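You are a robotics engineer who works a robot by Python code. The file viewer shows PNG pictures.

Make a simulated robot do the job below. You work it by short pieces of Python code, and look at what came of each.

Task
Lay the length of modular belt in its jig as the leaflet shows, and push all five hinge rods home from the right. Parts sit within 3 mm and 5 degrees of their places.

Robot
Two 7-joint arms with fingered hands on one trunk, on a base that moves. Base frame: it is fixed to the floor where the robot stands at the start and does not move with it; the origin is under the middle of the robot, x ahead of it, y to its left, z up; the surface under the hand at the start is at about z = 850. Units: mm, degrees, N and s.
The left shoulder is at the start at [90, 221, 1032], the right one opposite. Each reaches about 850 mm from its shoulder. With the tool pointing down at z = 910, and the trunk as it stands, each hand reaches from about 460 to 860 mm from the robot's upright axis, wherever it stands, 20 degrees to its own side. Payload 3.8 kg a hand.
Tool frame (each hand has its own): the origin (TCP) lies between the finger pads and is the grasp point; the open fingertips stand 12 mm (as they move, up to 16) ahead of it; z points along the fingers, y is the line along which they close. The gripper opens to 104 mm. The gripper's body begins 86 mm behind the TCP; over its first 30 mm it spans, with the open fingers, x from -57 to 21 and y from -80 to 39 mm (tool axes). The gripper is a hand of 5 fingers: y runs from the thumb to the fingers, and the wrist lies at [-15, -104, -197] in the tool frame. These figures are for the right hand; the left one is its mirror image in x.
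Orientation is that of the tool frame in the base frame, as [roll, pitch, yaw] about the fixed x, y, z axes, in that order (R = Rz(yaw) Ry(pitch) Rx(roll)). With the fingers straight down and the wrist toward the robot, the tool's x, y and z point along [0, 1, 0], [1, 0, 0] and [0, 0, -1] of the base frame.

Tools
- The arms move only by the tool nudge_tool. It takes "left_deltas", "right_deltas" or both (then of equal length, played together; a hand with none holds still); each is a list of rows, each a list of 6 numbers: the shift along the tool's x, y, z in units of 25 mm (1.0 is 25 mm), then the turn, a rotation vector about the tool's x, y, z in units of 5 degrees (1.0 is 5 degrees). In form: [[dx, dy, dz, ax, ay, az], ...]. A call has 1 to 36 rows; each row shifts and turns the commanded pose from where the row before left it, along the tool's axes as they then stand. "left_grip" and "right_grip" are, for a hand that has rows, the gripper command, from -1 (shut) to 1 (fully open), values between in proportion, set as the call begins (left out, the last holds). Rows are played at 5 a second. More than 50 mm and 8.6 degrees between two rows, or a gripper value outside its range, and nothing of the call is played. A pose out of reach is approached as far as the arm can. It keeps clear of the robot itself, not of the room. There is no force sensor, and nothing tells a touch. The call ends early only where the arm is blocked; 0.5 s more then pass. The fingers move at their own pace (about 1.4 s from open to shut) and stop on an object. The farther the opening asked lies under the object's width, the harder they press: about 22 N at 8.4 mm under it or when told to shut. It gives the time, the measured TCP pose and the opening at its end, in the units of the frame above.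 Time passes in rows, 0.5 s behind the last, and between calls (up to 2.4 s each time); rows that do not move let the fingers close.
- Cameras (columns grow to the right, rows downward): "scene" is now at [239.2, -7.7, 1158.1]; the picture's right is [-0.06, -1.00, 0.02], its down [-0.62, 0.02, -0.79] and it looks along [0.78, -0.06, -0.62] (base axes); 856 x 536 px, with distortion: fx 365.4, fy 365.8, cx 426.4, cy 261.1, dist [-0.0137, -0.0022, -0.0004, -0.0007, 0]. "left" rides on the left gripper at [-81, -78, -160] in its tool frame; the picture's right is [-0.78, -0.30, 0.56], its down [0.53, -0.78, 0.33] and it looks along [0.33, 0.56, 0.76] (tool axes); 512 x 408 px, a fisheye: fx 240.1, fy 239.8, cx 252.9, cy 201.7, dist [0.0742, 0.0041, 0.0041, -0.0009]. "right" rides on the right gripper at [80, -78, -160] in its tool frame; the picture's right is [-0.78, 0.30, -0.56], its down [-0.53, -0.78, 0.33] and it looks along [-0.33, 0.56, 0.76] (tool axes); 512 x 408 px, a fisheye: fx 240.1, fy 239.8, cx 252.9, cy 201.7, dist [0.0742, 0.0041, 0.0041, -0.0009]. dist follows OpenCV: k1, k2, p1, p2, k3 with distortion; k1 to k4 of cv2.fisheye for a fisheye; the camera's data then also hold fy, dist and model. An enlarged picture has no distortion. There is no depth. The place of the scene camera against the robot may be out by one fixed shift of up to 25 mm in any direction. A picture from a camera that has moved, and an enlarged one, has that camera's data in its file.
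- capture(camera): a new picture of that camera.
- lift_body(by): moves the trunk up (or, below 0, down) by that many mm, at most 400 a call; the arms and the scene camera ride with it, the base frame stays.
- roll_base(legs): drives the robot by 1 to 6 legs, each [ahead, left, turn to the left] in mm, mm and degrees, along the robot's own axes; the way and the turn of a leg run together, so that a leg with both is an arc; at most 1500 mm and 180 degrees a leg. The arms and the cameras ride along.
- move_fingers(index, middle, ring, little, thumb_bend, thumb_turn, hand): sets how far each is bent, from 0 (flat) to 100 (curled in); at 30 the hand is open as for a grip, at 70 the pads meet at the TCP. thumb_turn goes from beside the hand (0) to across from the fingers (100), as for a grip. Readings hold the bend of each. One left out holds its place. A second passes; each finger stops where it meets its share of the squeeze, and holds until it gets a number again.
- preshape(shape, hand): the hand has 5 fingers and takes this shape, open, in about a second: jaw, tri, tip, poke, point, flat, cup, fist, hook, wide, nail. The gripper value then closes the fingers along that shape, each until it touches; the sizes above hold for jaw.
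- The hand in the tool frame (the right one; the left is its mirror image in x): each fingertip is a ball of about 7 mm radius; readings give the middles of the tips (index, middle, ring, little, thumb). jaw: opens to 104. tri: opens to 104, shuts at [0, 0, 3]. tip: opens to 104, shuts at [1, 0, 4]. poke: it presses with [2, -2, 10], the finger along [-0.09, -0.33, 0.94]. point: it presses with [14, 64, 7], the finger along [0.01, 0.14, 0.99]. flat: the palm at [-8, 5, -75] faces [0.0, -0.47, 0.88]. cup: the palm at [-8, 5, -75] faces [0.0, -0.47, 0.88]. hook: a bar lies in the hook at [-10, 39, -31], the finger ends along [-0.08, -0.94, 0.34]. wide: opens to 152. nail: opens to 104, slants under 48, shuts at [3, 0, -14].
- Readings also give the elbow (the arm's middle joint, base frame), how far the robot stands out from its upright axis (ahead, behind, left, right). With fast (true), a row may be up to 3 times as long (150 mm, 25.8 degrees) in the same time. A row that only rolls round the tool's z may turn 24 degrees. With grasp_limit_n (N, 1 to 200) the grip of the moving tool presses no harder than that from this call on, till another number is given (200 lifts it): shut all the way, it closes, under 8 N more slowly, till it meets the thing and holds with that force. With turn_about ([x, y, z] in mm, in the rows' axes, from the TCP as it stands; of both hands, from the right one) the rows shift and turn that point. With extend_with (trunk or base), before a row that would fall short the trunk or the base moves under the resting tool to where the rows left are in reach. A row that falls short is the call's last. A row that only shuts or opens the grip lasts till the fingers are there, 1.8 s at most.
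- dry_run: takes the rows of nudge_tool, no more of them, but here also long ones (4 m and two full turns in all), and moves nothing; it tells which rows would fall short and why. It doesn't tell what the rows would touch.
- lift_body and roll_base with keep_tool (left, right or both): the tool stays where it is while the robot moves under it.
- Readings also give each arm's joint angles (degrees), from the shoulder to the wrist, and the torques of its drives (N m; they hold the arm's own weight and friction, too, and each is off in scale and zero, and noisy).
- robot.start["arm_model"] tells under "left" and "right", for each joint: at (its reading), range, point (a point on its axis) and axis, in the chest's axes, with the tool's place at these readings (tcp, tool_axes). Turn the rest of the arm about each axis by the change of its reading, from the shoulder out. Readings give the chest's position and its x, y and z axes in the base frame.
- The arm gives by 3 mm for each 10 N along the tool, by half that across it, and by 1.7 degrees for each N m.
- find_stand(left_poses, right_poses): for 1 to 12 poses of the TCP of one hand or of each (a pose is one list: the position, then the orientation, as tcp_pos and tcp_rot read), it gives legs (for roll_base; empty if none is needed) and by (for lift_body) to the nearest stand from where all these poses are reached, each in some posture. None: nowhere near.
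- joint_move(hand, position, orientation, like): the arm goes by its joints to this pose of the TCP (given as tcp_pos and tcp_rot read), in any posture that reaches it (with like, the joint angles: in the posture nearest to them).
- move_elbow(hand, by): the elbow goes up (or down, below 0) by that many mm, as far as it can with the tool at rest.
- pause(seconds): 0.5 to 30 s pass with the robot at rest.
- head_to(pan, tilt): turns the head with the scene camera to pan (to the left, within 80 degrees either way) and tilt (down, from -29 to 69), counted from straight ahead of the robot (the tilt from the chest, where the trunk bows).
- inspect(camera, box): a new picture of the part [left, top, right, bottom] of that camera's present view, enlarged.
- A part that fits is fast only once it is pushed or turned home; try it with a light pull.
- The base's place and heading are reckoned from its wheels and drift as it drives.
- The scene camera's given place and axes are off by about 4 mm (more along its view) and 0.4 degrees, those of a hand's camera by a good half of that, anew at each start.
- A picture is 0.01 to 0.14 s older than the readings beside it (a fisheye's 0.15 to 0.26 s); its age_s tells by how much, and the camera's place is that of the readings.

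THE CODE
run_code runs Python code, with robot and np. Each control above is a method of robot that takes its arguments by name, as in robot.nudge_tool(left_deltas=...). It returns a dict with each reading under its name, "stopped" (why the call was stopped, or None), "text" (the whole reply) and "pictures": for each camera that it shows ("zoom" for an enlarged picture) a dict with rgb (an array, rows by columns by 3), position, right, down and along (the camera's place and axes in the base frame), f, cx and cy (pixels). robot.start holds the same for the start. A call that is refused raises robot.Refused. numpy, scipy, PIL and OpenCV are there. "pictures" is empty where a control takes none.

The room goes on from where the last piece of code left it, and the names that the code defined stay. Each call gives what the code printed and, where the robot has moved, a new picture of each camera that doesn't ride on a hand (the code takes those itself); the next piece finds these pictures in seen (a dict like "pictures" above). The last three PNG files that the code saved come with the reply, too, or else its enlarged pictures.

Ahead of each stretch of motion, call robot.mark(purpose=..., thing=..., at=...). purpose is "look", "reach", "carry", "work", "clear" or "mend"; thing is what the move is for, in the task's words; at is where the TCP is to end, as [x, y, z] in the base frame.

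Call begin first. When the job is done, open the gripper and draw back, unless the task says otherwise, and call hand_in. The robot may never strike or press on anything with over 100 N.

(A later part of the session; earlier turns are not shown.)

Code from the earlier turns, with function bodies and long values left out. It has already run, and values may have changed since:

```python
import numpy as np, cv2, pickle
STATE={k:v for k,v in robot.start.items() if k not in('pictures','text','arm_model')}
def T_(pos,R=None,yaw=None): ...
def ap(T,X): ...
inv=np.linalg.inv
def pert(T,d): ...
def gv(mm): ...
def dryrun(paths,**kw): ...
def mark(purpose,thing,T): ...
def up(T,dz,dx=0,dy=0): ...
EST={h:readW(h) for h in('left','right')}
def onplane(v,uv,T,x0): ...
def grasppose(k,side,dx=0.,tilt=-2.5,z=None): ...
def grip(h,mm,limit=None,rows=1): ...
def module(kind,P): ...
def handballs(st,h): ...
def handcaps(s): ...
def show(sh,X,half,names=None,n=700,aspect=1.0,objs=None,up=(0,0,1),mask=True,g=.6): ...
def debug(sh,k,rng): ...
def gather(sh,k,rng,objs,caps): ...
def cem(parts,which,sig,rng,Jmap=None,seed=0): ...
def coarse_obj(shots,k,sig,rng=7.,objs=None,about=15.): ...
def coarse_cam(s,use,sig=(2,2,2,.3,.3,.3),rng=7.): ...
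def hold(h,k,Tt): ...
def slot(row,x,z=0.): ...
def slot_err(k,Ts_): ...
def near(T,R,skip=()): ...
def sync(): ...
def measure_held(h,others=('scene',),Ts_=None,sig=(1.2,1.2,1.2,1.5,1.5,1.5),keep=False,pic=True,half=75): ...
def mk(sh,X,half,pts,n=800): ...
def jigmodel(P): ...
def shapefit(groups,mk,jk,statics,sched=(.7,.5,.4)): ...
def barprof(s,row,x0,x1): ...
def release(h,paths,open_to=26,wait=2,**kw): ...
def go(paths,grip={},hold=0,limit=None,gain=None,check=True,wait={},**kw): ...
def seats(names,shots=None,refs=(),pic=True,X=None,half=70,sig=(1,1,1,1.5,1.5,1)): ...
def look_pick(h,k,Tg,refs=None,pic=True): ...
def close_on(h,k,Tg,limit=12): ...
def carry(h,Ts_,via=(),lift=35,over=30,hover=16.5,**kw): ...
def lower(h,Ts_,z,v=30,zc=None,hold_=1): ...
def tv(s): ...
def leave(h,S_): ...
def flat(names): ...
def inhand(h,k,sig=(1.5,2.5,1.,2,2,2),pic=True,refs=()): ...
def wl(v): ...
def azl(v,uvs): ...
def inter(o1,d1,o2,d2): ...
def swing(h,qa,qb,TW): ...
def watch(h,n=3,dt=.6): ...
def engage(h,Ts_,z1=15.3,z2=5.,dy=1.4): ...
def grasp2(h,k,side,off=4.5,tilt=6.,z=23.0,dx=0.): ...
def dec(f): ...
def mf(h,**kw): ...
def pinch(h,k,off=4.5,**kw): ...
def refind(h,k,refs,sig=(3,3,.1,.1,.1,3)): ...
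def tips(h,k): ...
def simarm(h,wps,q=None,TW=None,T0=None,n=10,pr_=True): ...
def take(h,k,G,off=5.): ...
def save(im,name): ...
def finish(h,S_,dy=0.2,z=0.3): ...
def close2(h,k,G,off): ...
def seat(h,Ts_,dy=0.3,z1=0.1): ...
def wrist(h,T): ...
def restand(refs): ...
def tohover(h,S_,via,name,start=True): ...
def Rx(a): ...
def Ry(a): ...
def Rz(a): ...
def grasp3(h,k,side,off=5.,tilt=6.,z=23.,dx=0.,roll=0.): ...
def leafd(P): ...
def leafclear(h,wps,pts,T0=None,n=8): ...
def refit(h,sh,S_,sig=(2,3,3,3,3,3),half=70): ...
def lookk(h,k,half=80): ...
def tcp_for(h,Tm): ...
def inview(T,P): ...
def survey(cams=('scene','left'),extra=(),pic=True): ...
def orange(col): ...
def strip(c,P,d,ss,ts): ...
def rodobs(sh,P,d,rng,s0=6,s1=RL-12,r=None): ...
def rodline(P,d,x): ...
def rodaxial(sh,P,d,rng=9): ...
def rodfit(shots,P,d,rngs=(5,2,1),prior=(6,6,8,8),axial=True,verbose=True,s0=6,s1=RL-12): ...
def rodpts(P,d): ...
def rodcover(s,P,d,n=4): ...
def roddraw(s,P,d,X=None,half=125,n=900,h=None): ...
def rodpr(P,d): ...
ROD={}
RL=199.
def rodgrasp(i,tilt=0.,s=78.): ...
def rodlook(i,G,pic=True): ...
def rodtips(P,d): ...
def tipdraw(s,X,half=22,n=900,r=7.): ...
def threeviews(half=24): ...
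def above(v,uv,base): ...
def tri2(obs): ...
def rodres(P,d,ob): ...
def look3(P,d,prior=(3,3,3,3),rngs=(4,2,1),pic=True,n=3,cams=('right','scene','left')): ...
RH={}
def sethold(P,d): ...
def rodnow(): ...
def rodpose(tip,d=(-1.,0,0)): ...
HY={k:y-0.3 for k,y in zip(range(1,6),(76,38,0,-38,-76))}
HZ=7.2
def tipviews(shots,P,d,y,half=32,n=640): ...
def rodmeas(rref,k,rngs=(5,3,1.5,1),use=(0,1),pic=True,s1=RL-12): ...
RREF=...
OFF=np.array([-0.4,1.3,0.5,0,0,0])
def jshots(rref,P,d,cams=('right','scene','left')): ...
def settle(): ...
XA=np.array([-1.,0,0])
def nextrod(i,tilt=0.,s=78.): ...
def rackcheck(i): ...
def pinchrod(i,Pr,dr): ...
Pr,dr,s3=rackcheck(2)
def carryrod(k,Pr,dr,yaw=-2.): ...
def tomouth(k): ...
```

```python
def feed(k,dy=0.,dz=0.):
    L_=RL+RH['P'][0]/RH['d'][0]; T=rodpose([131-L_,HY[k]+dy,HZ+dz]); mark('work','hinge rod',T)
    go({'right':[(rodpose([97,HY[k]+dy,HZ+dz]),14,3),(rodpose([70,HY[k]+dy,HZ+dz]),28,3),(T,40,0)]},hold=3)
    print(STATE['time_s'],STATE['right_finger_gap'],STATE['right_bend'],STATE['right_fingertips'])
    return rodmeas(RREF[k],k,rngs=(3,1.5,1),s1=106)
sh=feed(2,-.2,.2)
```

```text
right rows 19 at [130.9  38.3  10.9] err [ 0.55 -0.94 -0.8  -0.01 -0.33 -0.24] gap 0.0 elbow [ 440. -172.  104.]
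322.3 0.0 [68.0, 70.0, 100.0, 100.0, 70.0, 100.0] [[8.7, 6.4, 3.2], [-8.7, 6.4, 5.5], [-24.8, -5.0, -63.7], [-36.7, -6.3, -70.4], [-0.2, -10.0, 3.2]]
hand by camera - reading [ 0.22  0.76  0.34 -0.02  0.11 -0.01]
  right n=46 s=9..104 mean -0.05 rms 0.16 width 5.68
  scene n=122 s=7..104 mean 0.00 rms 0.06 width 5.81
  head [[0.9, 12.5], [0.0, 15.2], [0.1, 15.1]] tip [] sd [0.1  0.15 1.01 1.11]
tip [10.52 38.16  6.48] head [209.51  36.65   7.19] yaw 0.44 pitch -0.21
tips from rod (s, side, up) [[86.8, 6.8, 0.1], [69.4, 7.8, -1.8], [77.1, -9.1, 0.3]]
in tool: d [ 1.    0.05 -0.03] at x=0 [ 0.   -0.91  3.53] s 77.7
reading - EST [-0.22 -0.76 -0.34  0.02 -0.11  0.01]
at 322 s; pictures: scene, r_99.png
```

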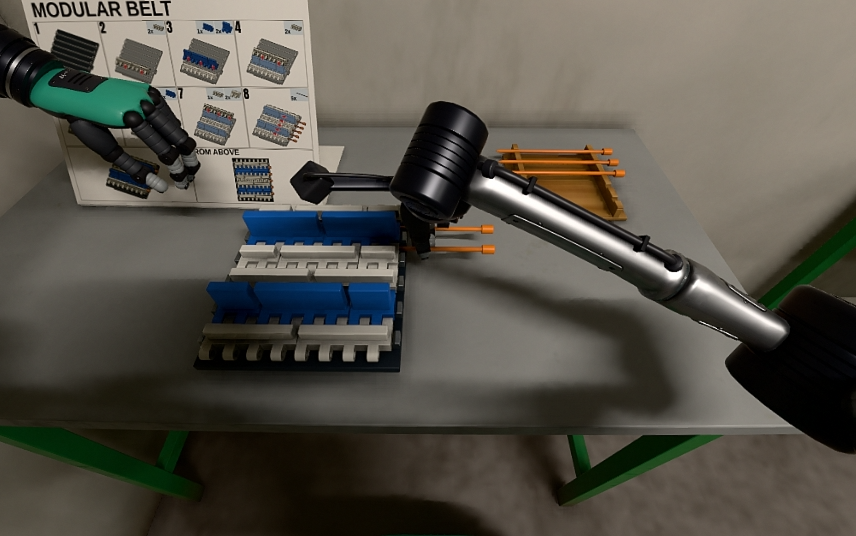

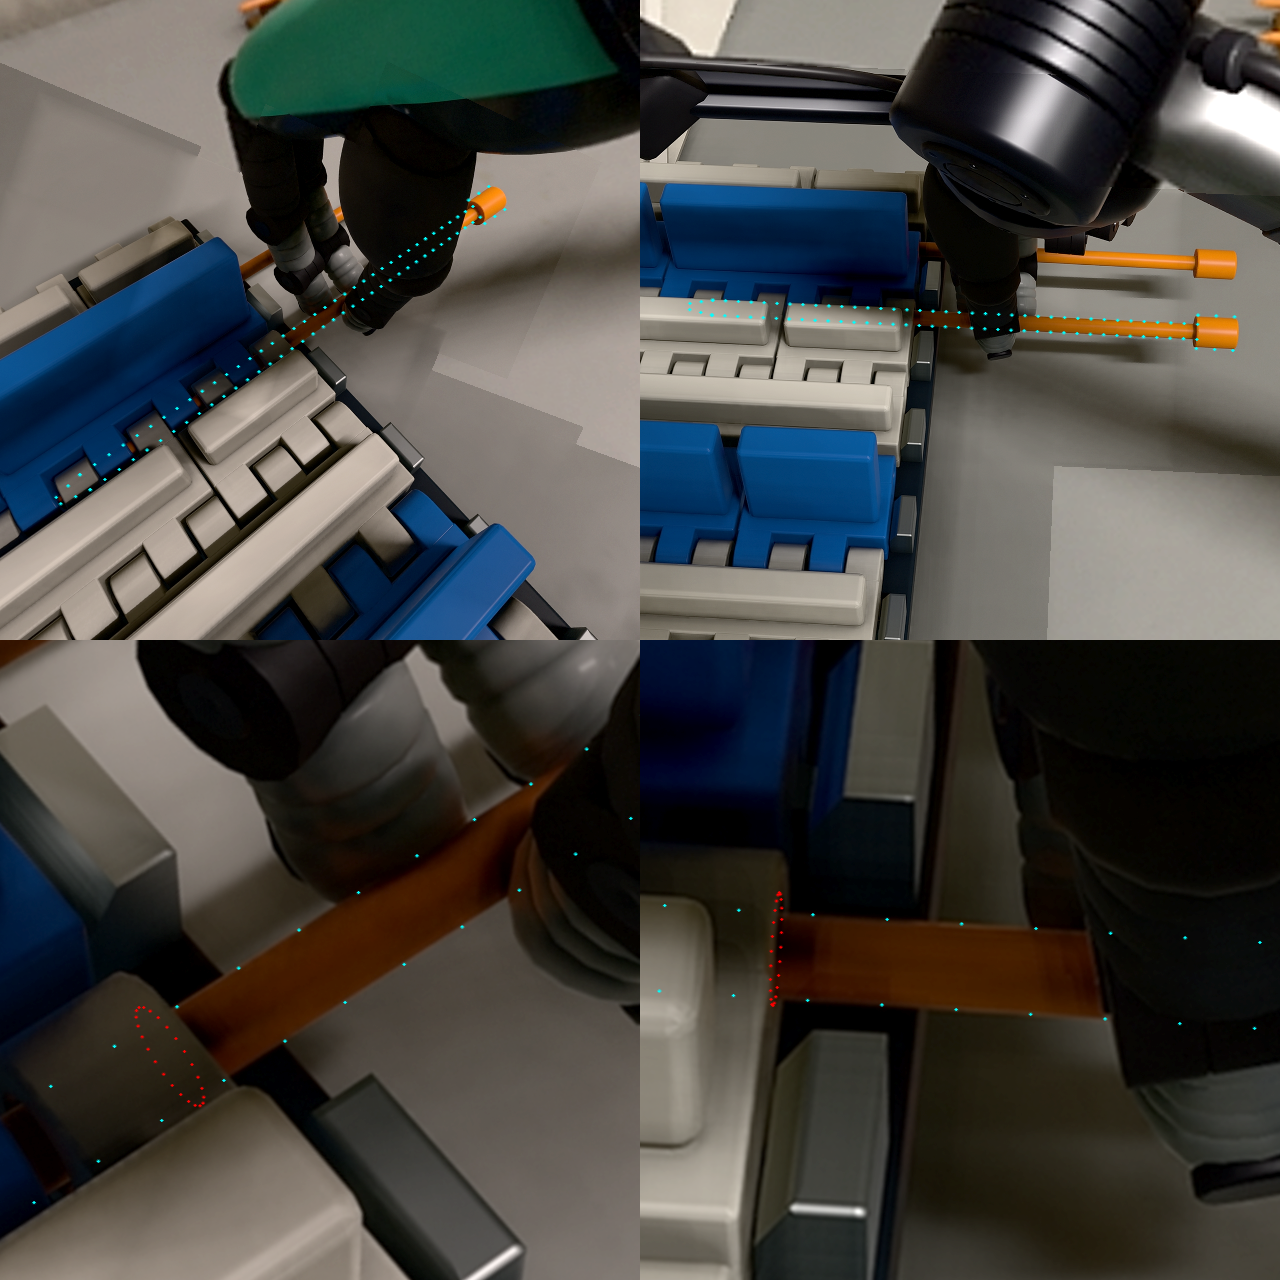

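```python
q=rodfit(s3,*ROD[3],rngs=(4,2,1),prior=(3,.3,.5,.05),axial=False); print(rodpr(*q))
y3=float(np.clip(q[0][1]+q[1][1]*78,238.5,241)); ROD[3]=(np.array([460.3,y3+.5,-17.6]),XA)
G=nextrod(3)
Pr,dr,s3=rackcheck(3)
```

```text
right n=81 s=47..184 mean -0.03 rms 0.20 width 5.95
  scene n=155 s=7..184 mean -0.11 rms 0.20 width 5.71
  left n=198 s=9..184 mean 0.23 rms 0.31 width 5.82
tip [261.   240.14 -17.68] head [460.   239.97 -17.76] yaw 0.05 pitch 0.02
right rows 5 at [134.6  38.2  36.4] err [-0.11  0.36 -1.14  0.02 -0.11  0.01] gap 18.1 elbow [ 442. -160.  118.]
right rows 17 at [382.3 240.7 -14. ] err [-0.6  -0.32  2.5   0.3  -0.5   0.41] gap 18.1 elbow [ 502. -175.  148.]
  right n=112 s=54..184 mean -0.01 rms 0.11 width 5.87
  scene n=184 s=7..184 mean -0.04 rms 0.19 width 5.75
  left n=141 s=92..184 mean 0.11 rms 0.22 width 5.88
  head [[0.6, 14.2], [0.7, 14.3]] tip [-1.5, -0.4] sd [0.05 0.05 0.13 0.12]
tip [261.21 240.48 -18.05] head [460.21 239.44 -17.55] yaw 0.30 pitch -0.14
tips from rod (s, side, up) [[86.7, 16.5, 0.1], [69.4, 16.4, 1.2], [79.1, -15.9, 2.0]]
reading [381.7 240.4 -11.5] EST [382.  240.6 -12.7] 18.1 [[8.4, 15.8, 4.9], [-8.9, 15.6, 3.9], [-24.6, -6.6, -56.1], [-37.0, -8.9, -62.1], [1.1, -16.6, 3.0]]
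at 328 s; pictures: scene, tp_100.png
```

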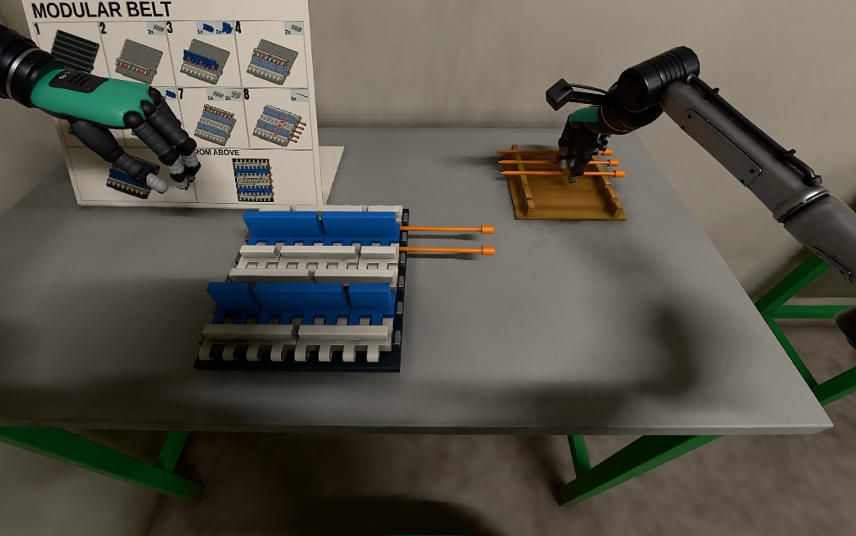

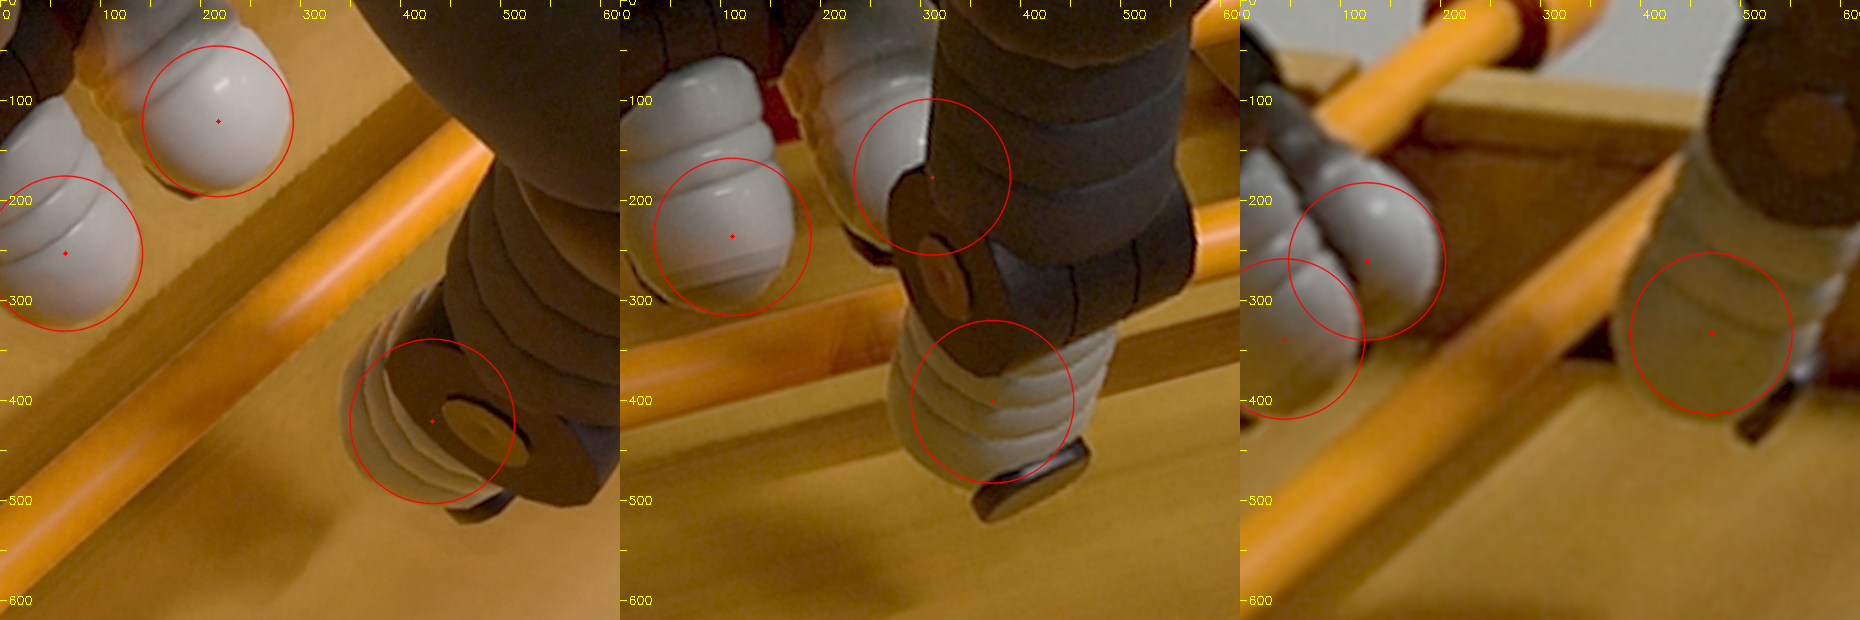

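```python
def pinchrod(i,Pr,dr):
    ROD[i]=(Pr,dr); E=EST['right']; Q=ap(inv(E),Pr); q=E[:3,:3].T@dr; c=Q-q*Q[0]/q[0]; e=c-np.array([0,0.,3.9]); e[0]=0; print('off in tool',e.round(2))
    T=E@T_(e); mark('reach','hinge rod',T)
    if np.abs(e).max()>1.0: go({'right':[(T,15,0)]},grip={'right':13})
    grip('right',0,limit=5,rows=3)
pinchrod(3,Pr,dr)
Pr,dr,s3=rackcheck(3); print(STATE['right_bend'])
```

```text
off in tool [ 0.   -0.74  1.1 ]
right rows 1 at [382.  239.8 -13.8] err [-0.06  0.25 -0.25  0.15 -0.25  0.21] gap 14.9 elbow [ 502. -176.  142.]
t 330.6 gap 2.3 [70.0, 70.0, 99.0, 100.0, 68.0, 100.0] [[8.7, 6.9, 3.7], [-7.8, 7.3, 4.2], [-24.7, -7.1, -60.1], [-36.5, -7.5, -66.9], [0.5, -9.8, 2.6]]
  right n=92 s=69..184 mean -0.01 rms 0.28 width 5.95
  scene n=192 s=7..184 mean -0.08 rms 0.20 width 5.59
  left n=154 s=24..184 mean 0.09 rms 0.25 width 5.86
  head [[-0.3, 13.0], [0.9, 13.9], [1.0, 13.9]] tip [-1.5, -0.6] sd [0.07 0.07 0.16 0.15]
tip [261.56 238.57 -16.83] head [460.55 239.71 -17.06] yaw -0.33 pitch 0.07
tips from rod (s, side, up) [[87.2, 7.5, -0.6], [70.7, 7.9, -1.0], [79.1, -9.2, 0.5]]
reading [382.1 240.  -14.3] EST [382.  239.8 -13.8] 2.3 [[8.7, 6.9, 3.7], [-7.8, 7.3, 4.2], [-24.7, -7.1, -60.1], [-36.5, -7.5, -66.9], [0.5, -9.8, 2.6]]
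[70.0, 70.0, 99.0, 100.0, 68.0, 100.0]
at 331 s; pictures: scene, tp_101.png
```

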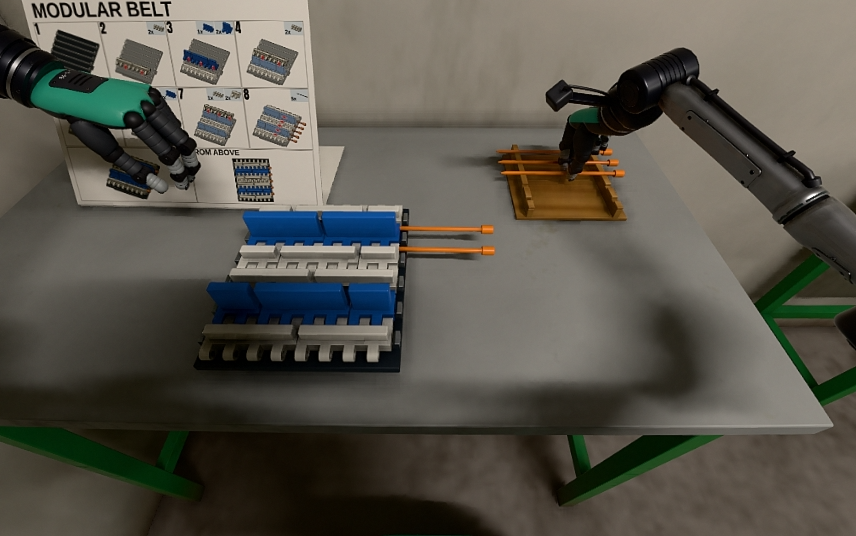

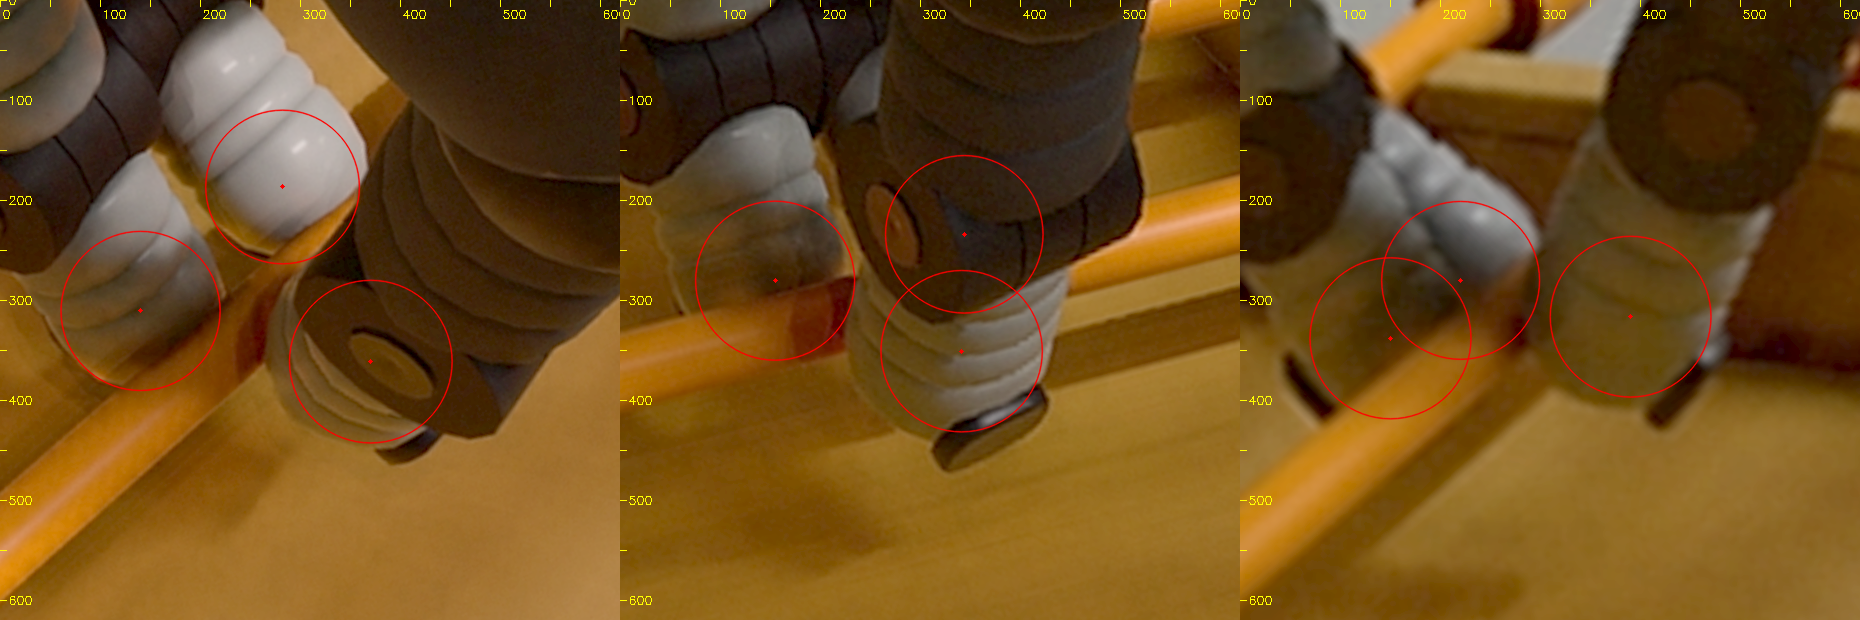

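```python
for s in s3: rodcover(s,*ROD[4],n=3)
q4=rodfit(s3,*ROD[4],rngs=(4,2,1),prior=(3,.3,.5,.05),axial=False); print(rodpr(*q4))
carryrod(3,Pr,dr,yaw=0.)
sh=rodmeas(RREF[3],3,rngs=(6,4,2,1))
```

```text
right n=171 s=47..184 mean -0.01 rms 0.19 width 6.01
  scene n=254 s=7..184 mean -0.12 rms 0.25 width 5.70
  left n=309 s=9..167 mean 0.17 rms 0.34 width 5.78
tip [261.   272.47 -17.5 ] head [460.   271.57 -17.5 ] yaw 0.26 pitch 0.00
in tool: d [ 1.   -0.   -0.01] at x=0 [ 0.   -0.59  3.12] s 78.5
right rows 16 at [238.7  -0.4  10.1] err [-0.35  1.17  0.43  0.    0.    0.01] gap 2.3 elbow [ 543. -230.  106.]
334.0 2.3 [70.0, 70.0, 100.0, 100.0, 68.0, 100.0] [[8.4, 7.5, 4.2], [-7.8, 7.3, 4.2], [-24.8, -6.1, -63.5], [-36.8, -5.7, -68.4], [0.5, -9.8, 2.6]]
hand by camera - reading [-0.39 -0.17 -0.34  0.23  0.24  0.35]
  right n=103 s=79..184 mean 0.00 rms 0.10 width 5.69
  scene n=147 s=7..184 mean -0.00 rms 0.07 width 5.72
  head [[-2.2, 13.9], [-1.6, 14.4], [-1.6, 14.4]] tip [-1.7, -1.7, -1.0, -1.0, -1.0, -1.1] sd [0.11 0.16 0.23 0.31]
tip [119.3   -3.3   13.71] head [317.92   2.41   2.72] yaw -1.65 pitch 3.17
tips from rod (s, side, up) [[88.3, 8.2, -1.6], [72.1, 7.7, -0.7], [80.9, -9.2, 0.3]]
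in tool: d [ 1.   -0.02 -0.05] at x=0 [ 0.   -0.54  3.02] s 80.1
reading - EST [ 0.39  0.17  0.34 -0.23 -0.24 -0.35]
at 334 s; pictures: scene, r_102.png
```

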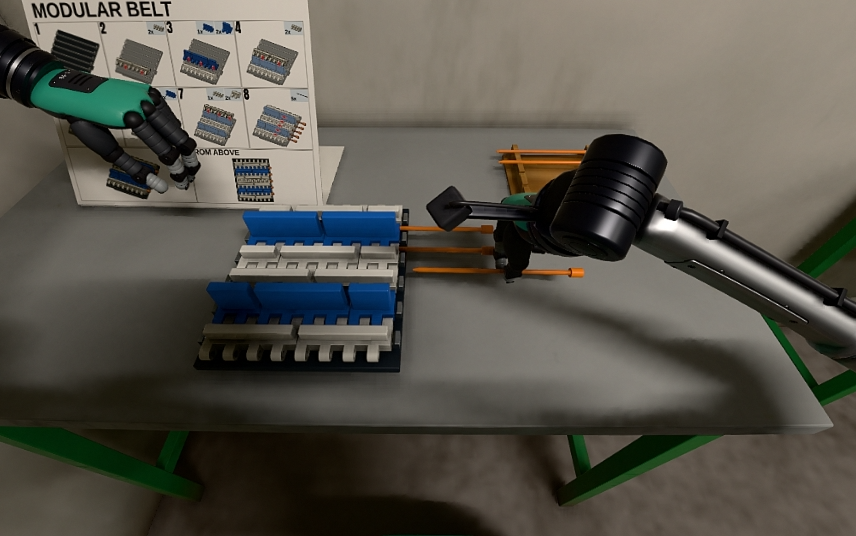

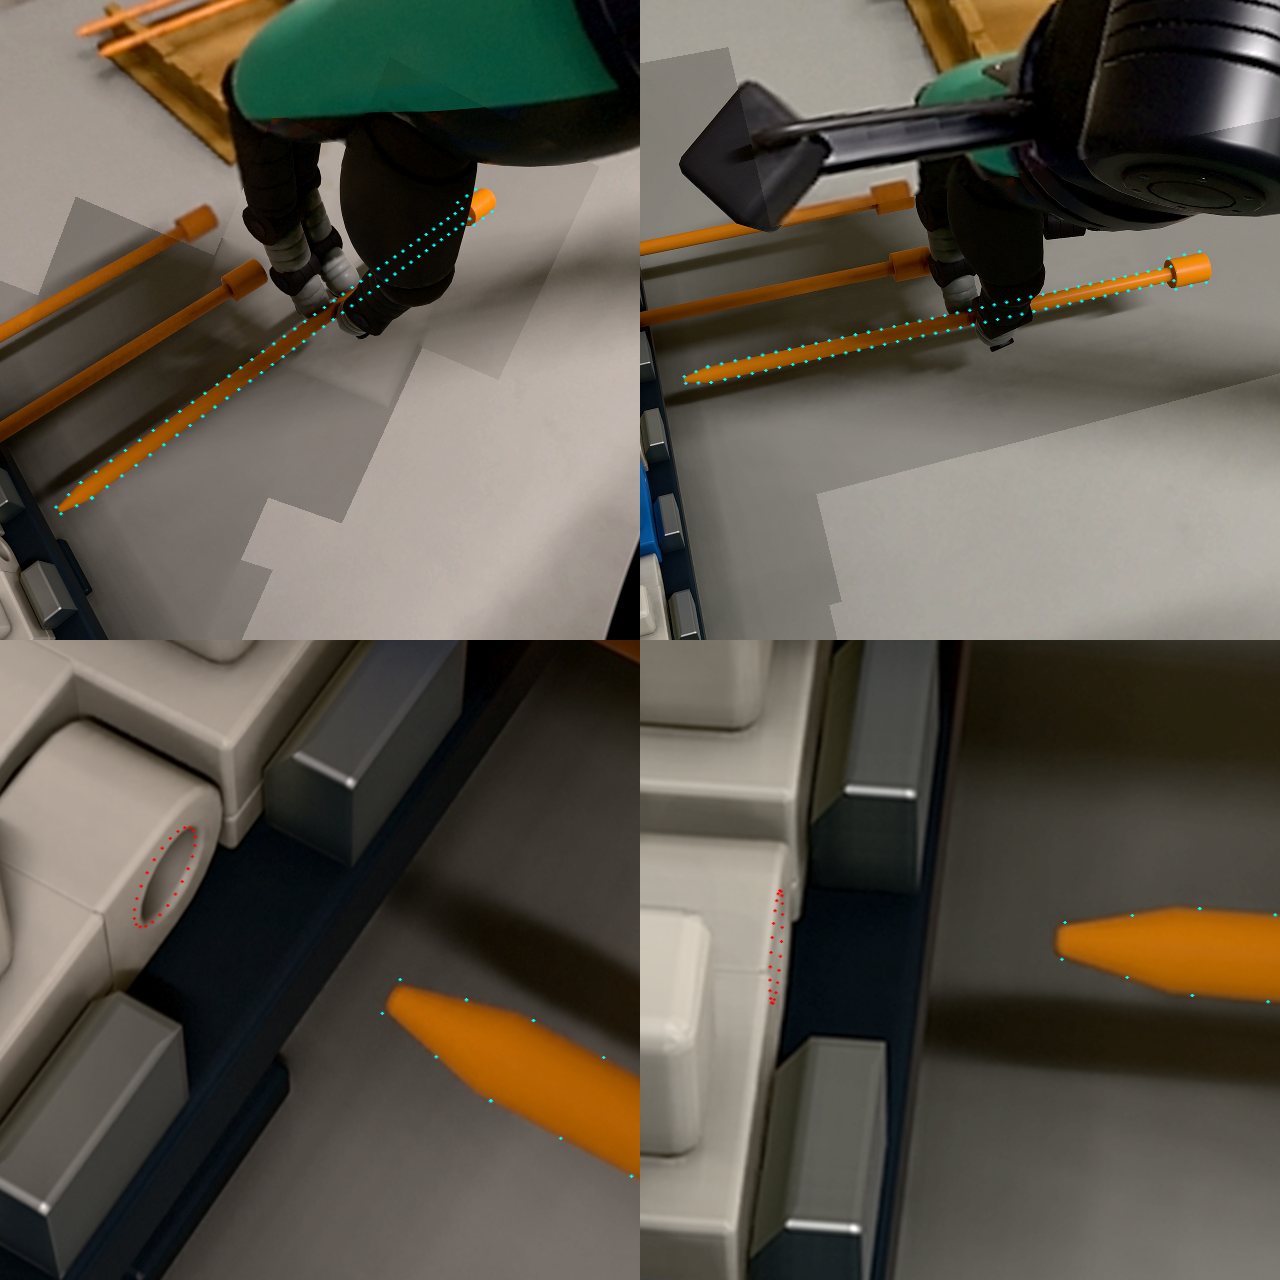

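```python
sh=rodmeas(RREF[3],3,rngs=(6,4,2,1),use=(0,1,2))
P,d=rodnow()
for pair in((0,2),(1,2)): print(pair,rodpr(*rodfit([sh[i] for i in pair],P,d,rngs=(2,1),prior=(3,3,8,8),verbose=False,axial=False)))
```

```text
hand by camera - reading [-0.38 -0.17 -0.33  0.23  0.24  0.35]
  right n=104 s=79..184 mean 0.15 rms 0.23 width 5.73
  scene n=149 s=7..184 mean -0.11 rms 0.15 width 5.73
  left n=417 s=12..184 mean -0.06 rms 0.23 width 5.59
  head [[0.4, 12.7], [0.6, 14.3], [0.6, 14.3]] tip [0.2, 0.3, 0.6, 0.6, 0.6, 0.6] sd [0.03 0.05 0.05 0.09]
tip [118.65  -2.21  12.18] head [317.42   1.75   3.58] yaw -1.14 pitch 2.48
tips from rod (s, side, up) [[87.8, 8.1, -1.3], [71.6, 7.7, -0.7], [80.2, -9.3, 0.5]]
in tool: d [ 1.   -0.01 -0.04] at x=0 [ 0.   -0.49  3.15] s 79.6
reading - EST [ 0.38  0.17  0.33 -0.23 -0.24 -0.35]
(0, 2) tip [118.61  -2.11  11.32] head [317.44   1.69   3.88] yaw -1.10 pitch 2.14
(1, 2) tip [118.65  -2.12  12.33] head [317.42   1.72   3.56] yaw -1.11 pitch 2.53
at 334 s; pictures: r_103.png
```

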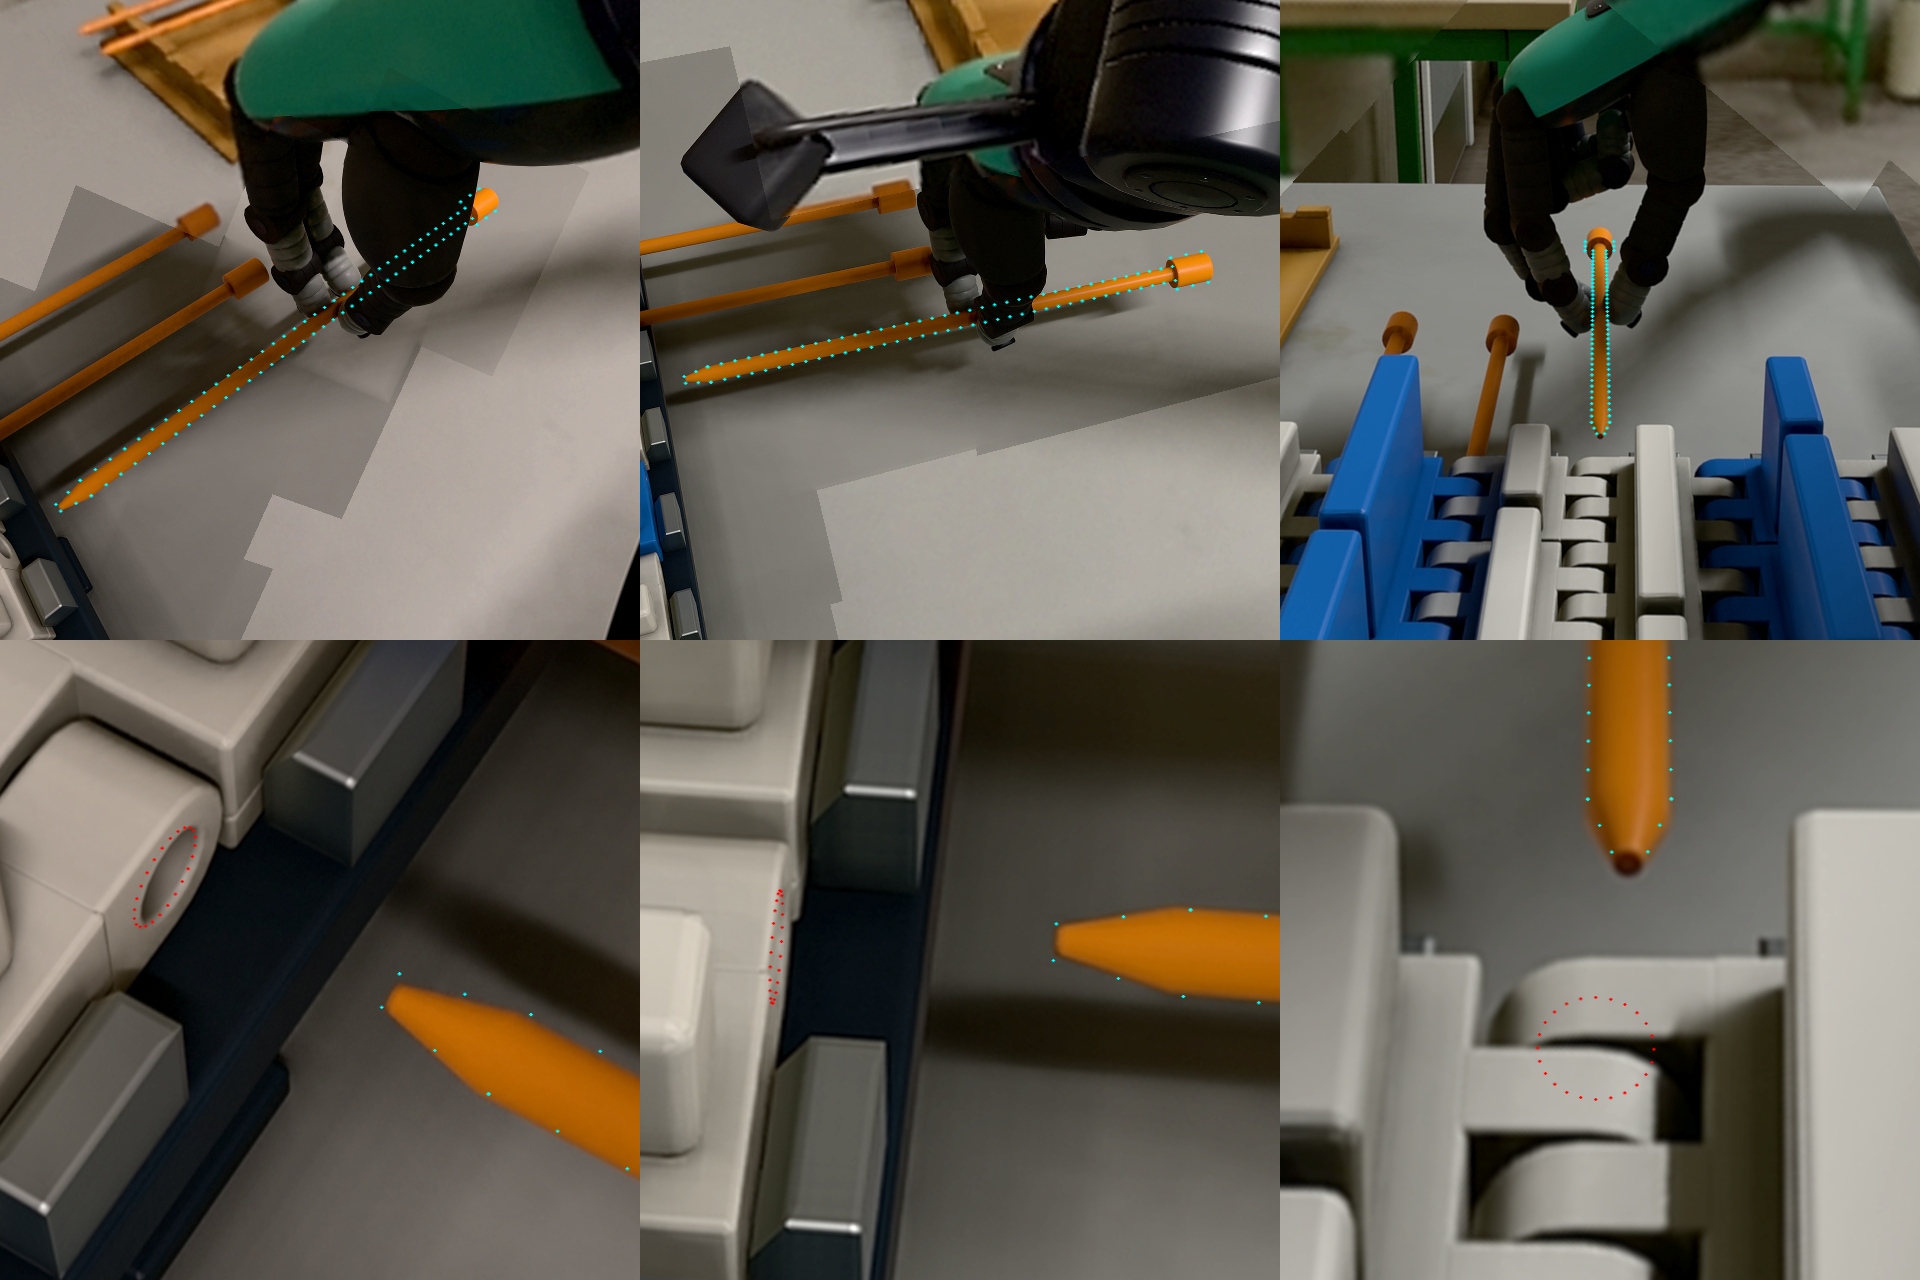

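```python
P,d=rodnow(); tip=P+d*RL+[0,0,-.4]; d=(tip-P)/np.linalg.norm(tip-P); sethold(P,d)
def tomouth(k):
    T=rodpose([103,HY[k],HZ]); mark('carry','hinge rod',T)
    go({'right':[(rodpose([112,HY[k],HZ]),35,5),(T,22,0)]},hold=3)
    print(STATE['time_s'],STATE['right_finger_gap'],STATE['right_bend'],STATE['right_fingertips'])
    return rodmeas(RREF[k],k,rngs=(4,2,1),use=(0,1,2))
sh=tomouth(3)
```

```text
in tool: d [ 1.   -0.01 -0.04] at x=0 [ 0.   -0.49  3.31] s 79.6
right rows 8 at [222.3   0.2  10.5] err [ 0.72 -0.53 -0.6  -0.03 -0.07 -0.32] gap 1.6 elbow [ 524. -215.  102.]
335.6 1.6 [69.0, 70.0, 100.0, 100.0, 68.0, 100.0] [[8.9, 7.3, 4.1], [-7.8, 7.3, 4.2], [-24.9, -4.5, -64.1], [-36.8, -5.7, -68.4], [-0.1, -8.5, 2.9]]
hand by camera - reading [ 0.04  1.26  0.09  0.18  0.11 -0.06]
  right n=106 s=82..184 mean 0.23 rms 0.24 width 5.82
  scene n=171 s=7..184 mean -0.12 rms 0.13 width 5.89
  left n=455 s=9..184 mean -0.08 rms 0.23 width 5.58
  head [[-0.7, 13.1], [1.1, 14.5], [1.1, 14.5]] tip [-0.4, -0.4, -0.4, 0.4, 0.4, 0.2, 0.4, 0.4] sd [0.03 0.06 0.06 0.11]
tip [103.42   3.27   4.46] head [302.34  -1.19   7.99] yaw 1.28 pitch -1.02
tips from rod (s, side, up) [[88.1, 7.6, -0.8], [71.4, 7.7, -0.6], [79.1, -8.2, 0.5]]
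in tool: d [ 1.    0.   -0.02] at x=0 [ 0.   -0.35  3.41] s 79.2
reading - EST [-0.04 -1.26 -0.09 -0.18 -0.11  0.06]
at 336 s; pictures: scene, r_104.png
```

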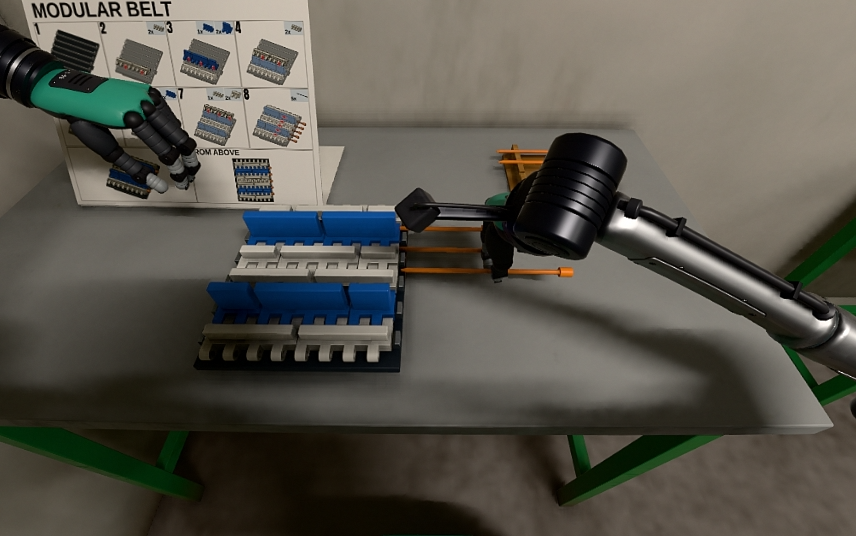

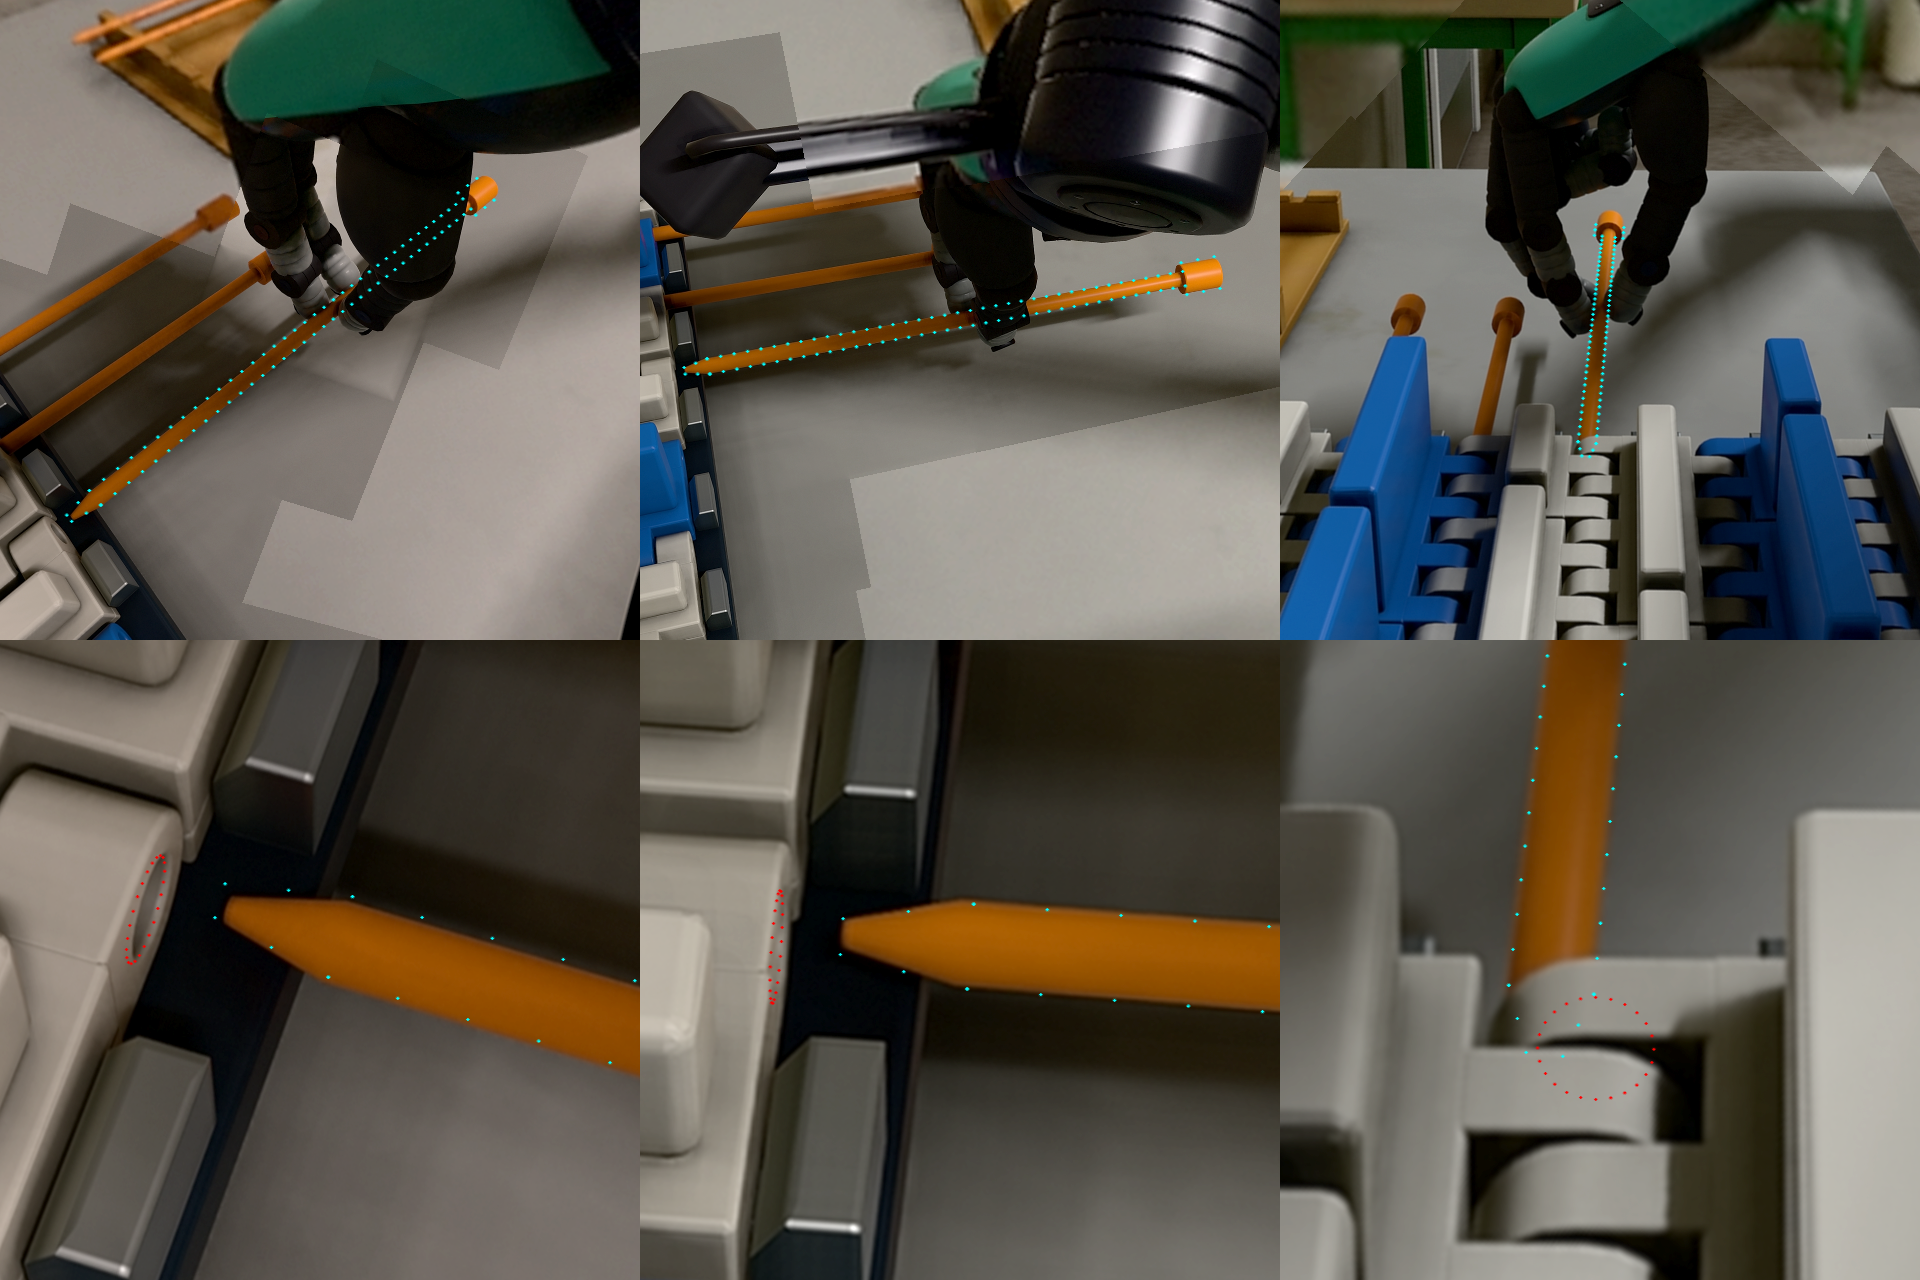

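```python
def retarget(k,x=102.):
    T=rodpose([x,HY[k],HZ]); mark('carry','hinge rod',T)
    go({'right':[(T,15,0)]},hold=3)
    print(STATE['time_s'],STATE['right_finger_gap'],STATE['right_bend'],STATE['right_fingertips'])
    return rodmeas(RREF[k],k,rngs=(4,2,1),use=(0,1,2))
sh=retarget(3,102.)
```

```text
right rows 8 at [221.7   0.   10.6] err [ 0.34 -0.46  0.09 -0.1  -0.23  0.07] gap 1.1 elbow [ 526. -218.  102.]
337.3 1.1 [70.0, 71.0, 100.0, 100.0, 72.0, 100.0] [[8.0, 4.5, 4.6], [-8.0, 5.5, 2.7], [-24.9, -4.5, -64.1], [-36.8, -5.7, -68.4], [0.8, -4.9, 1.7]]
hand by camera - reading [-1.24 -0.34  0.02  0.15  0.02  0.05]
  right none
  scene none
  left n=155 s=104..169 mean 0.00 rms 0.24 width 5.06
  head [] tip [] sd [1.47 2.95 4.77 9.55]
tip [103.47 -20.33  10.12] head [297.73  22.2    2.61] yaw -12.35 pitch 2.16
tips from rod (s, side, up) [[86.9, 0.1, 0.1], [71.1, -2.3, 2.9], [82.0, -10.6, 3.3]]
in tool: d [ 0.98 -0.21 -0.06] at x=0 [0.   6.13 5.15] s 78.7
reading - EST [ 1.24  0.34 -0.02 -0.15 -0.02 -0.05]
at 337 s; pictures: scene, r_105.png
```

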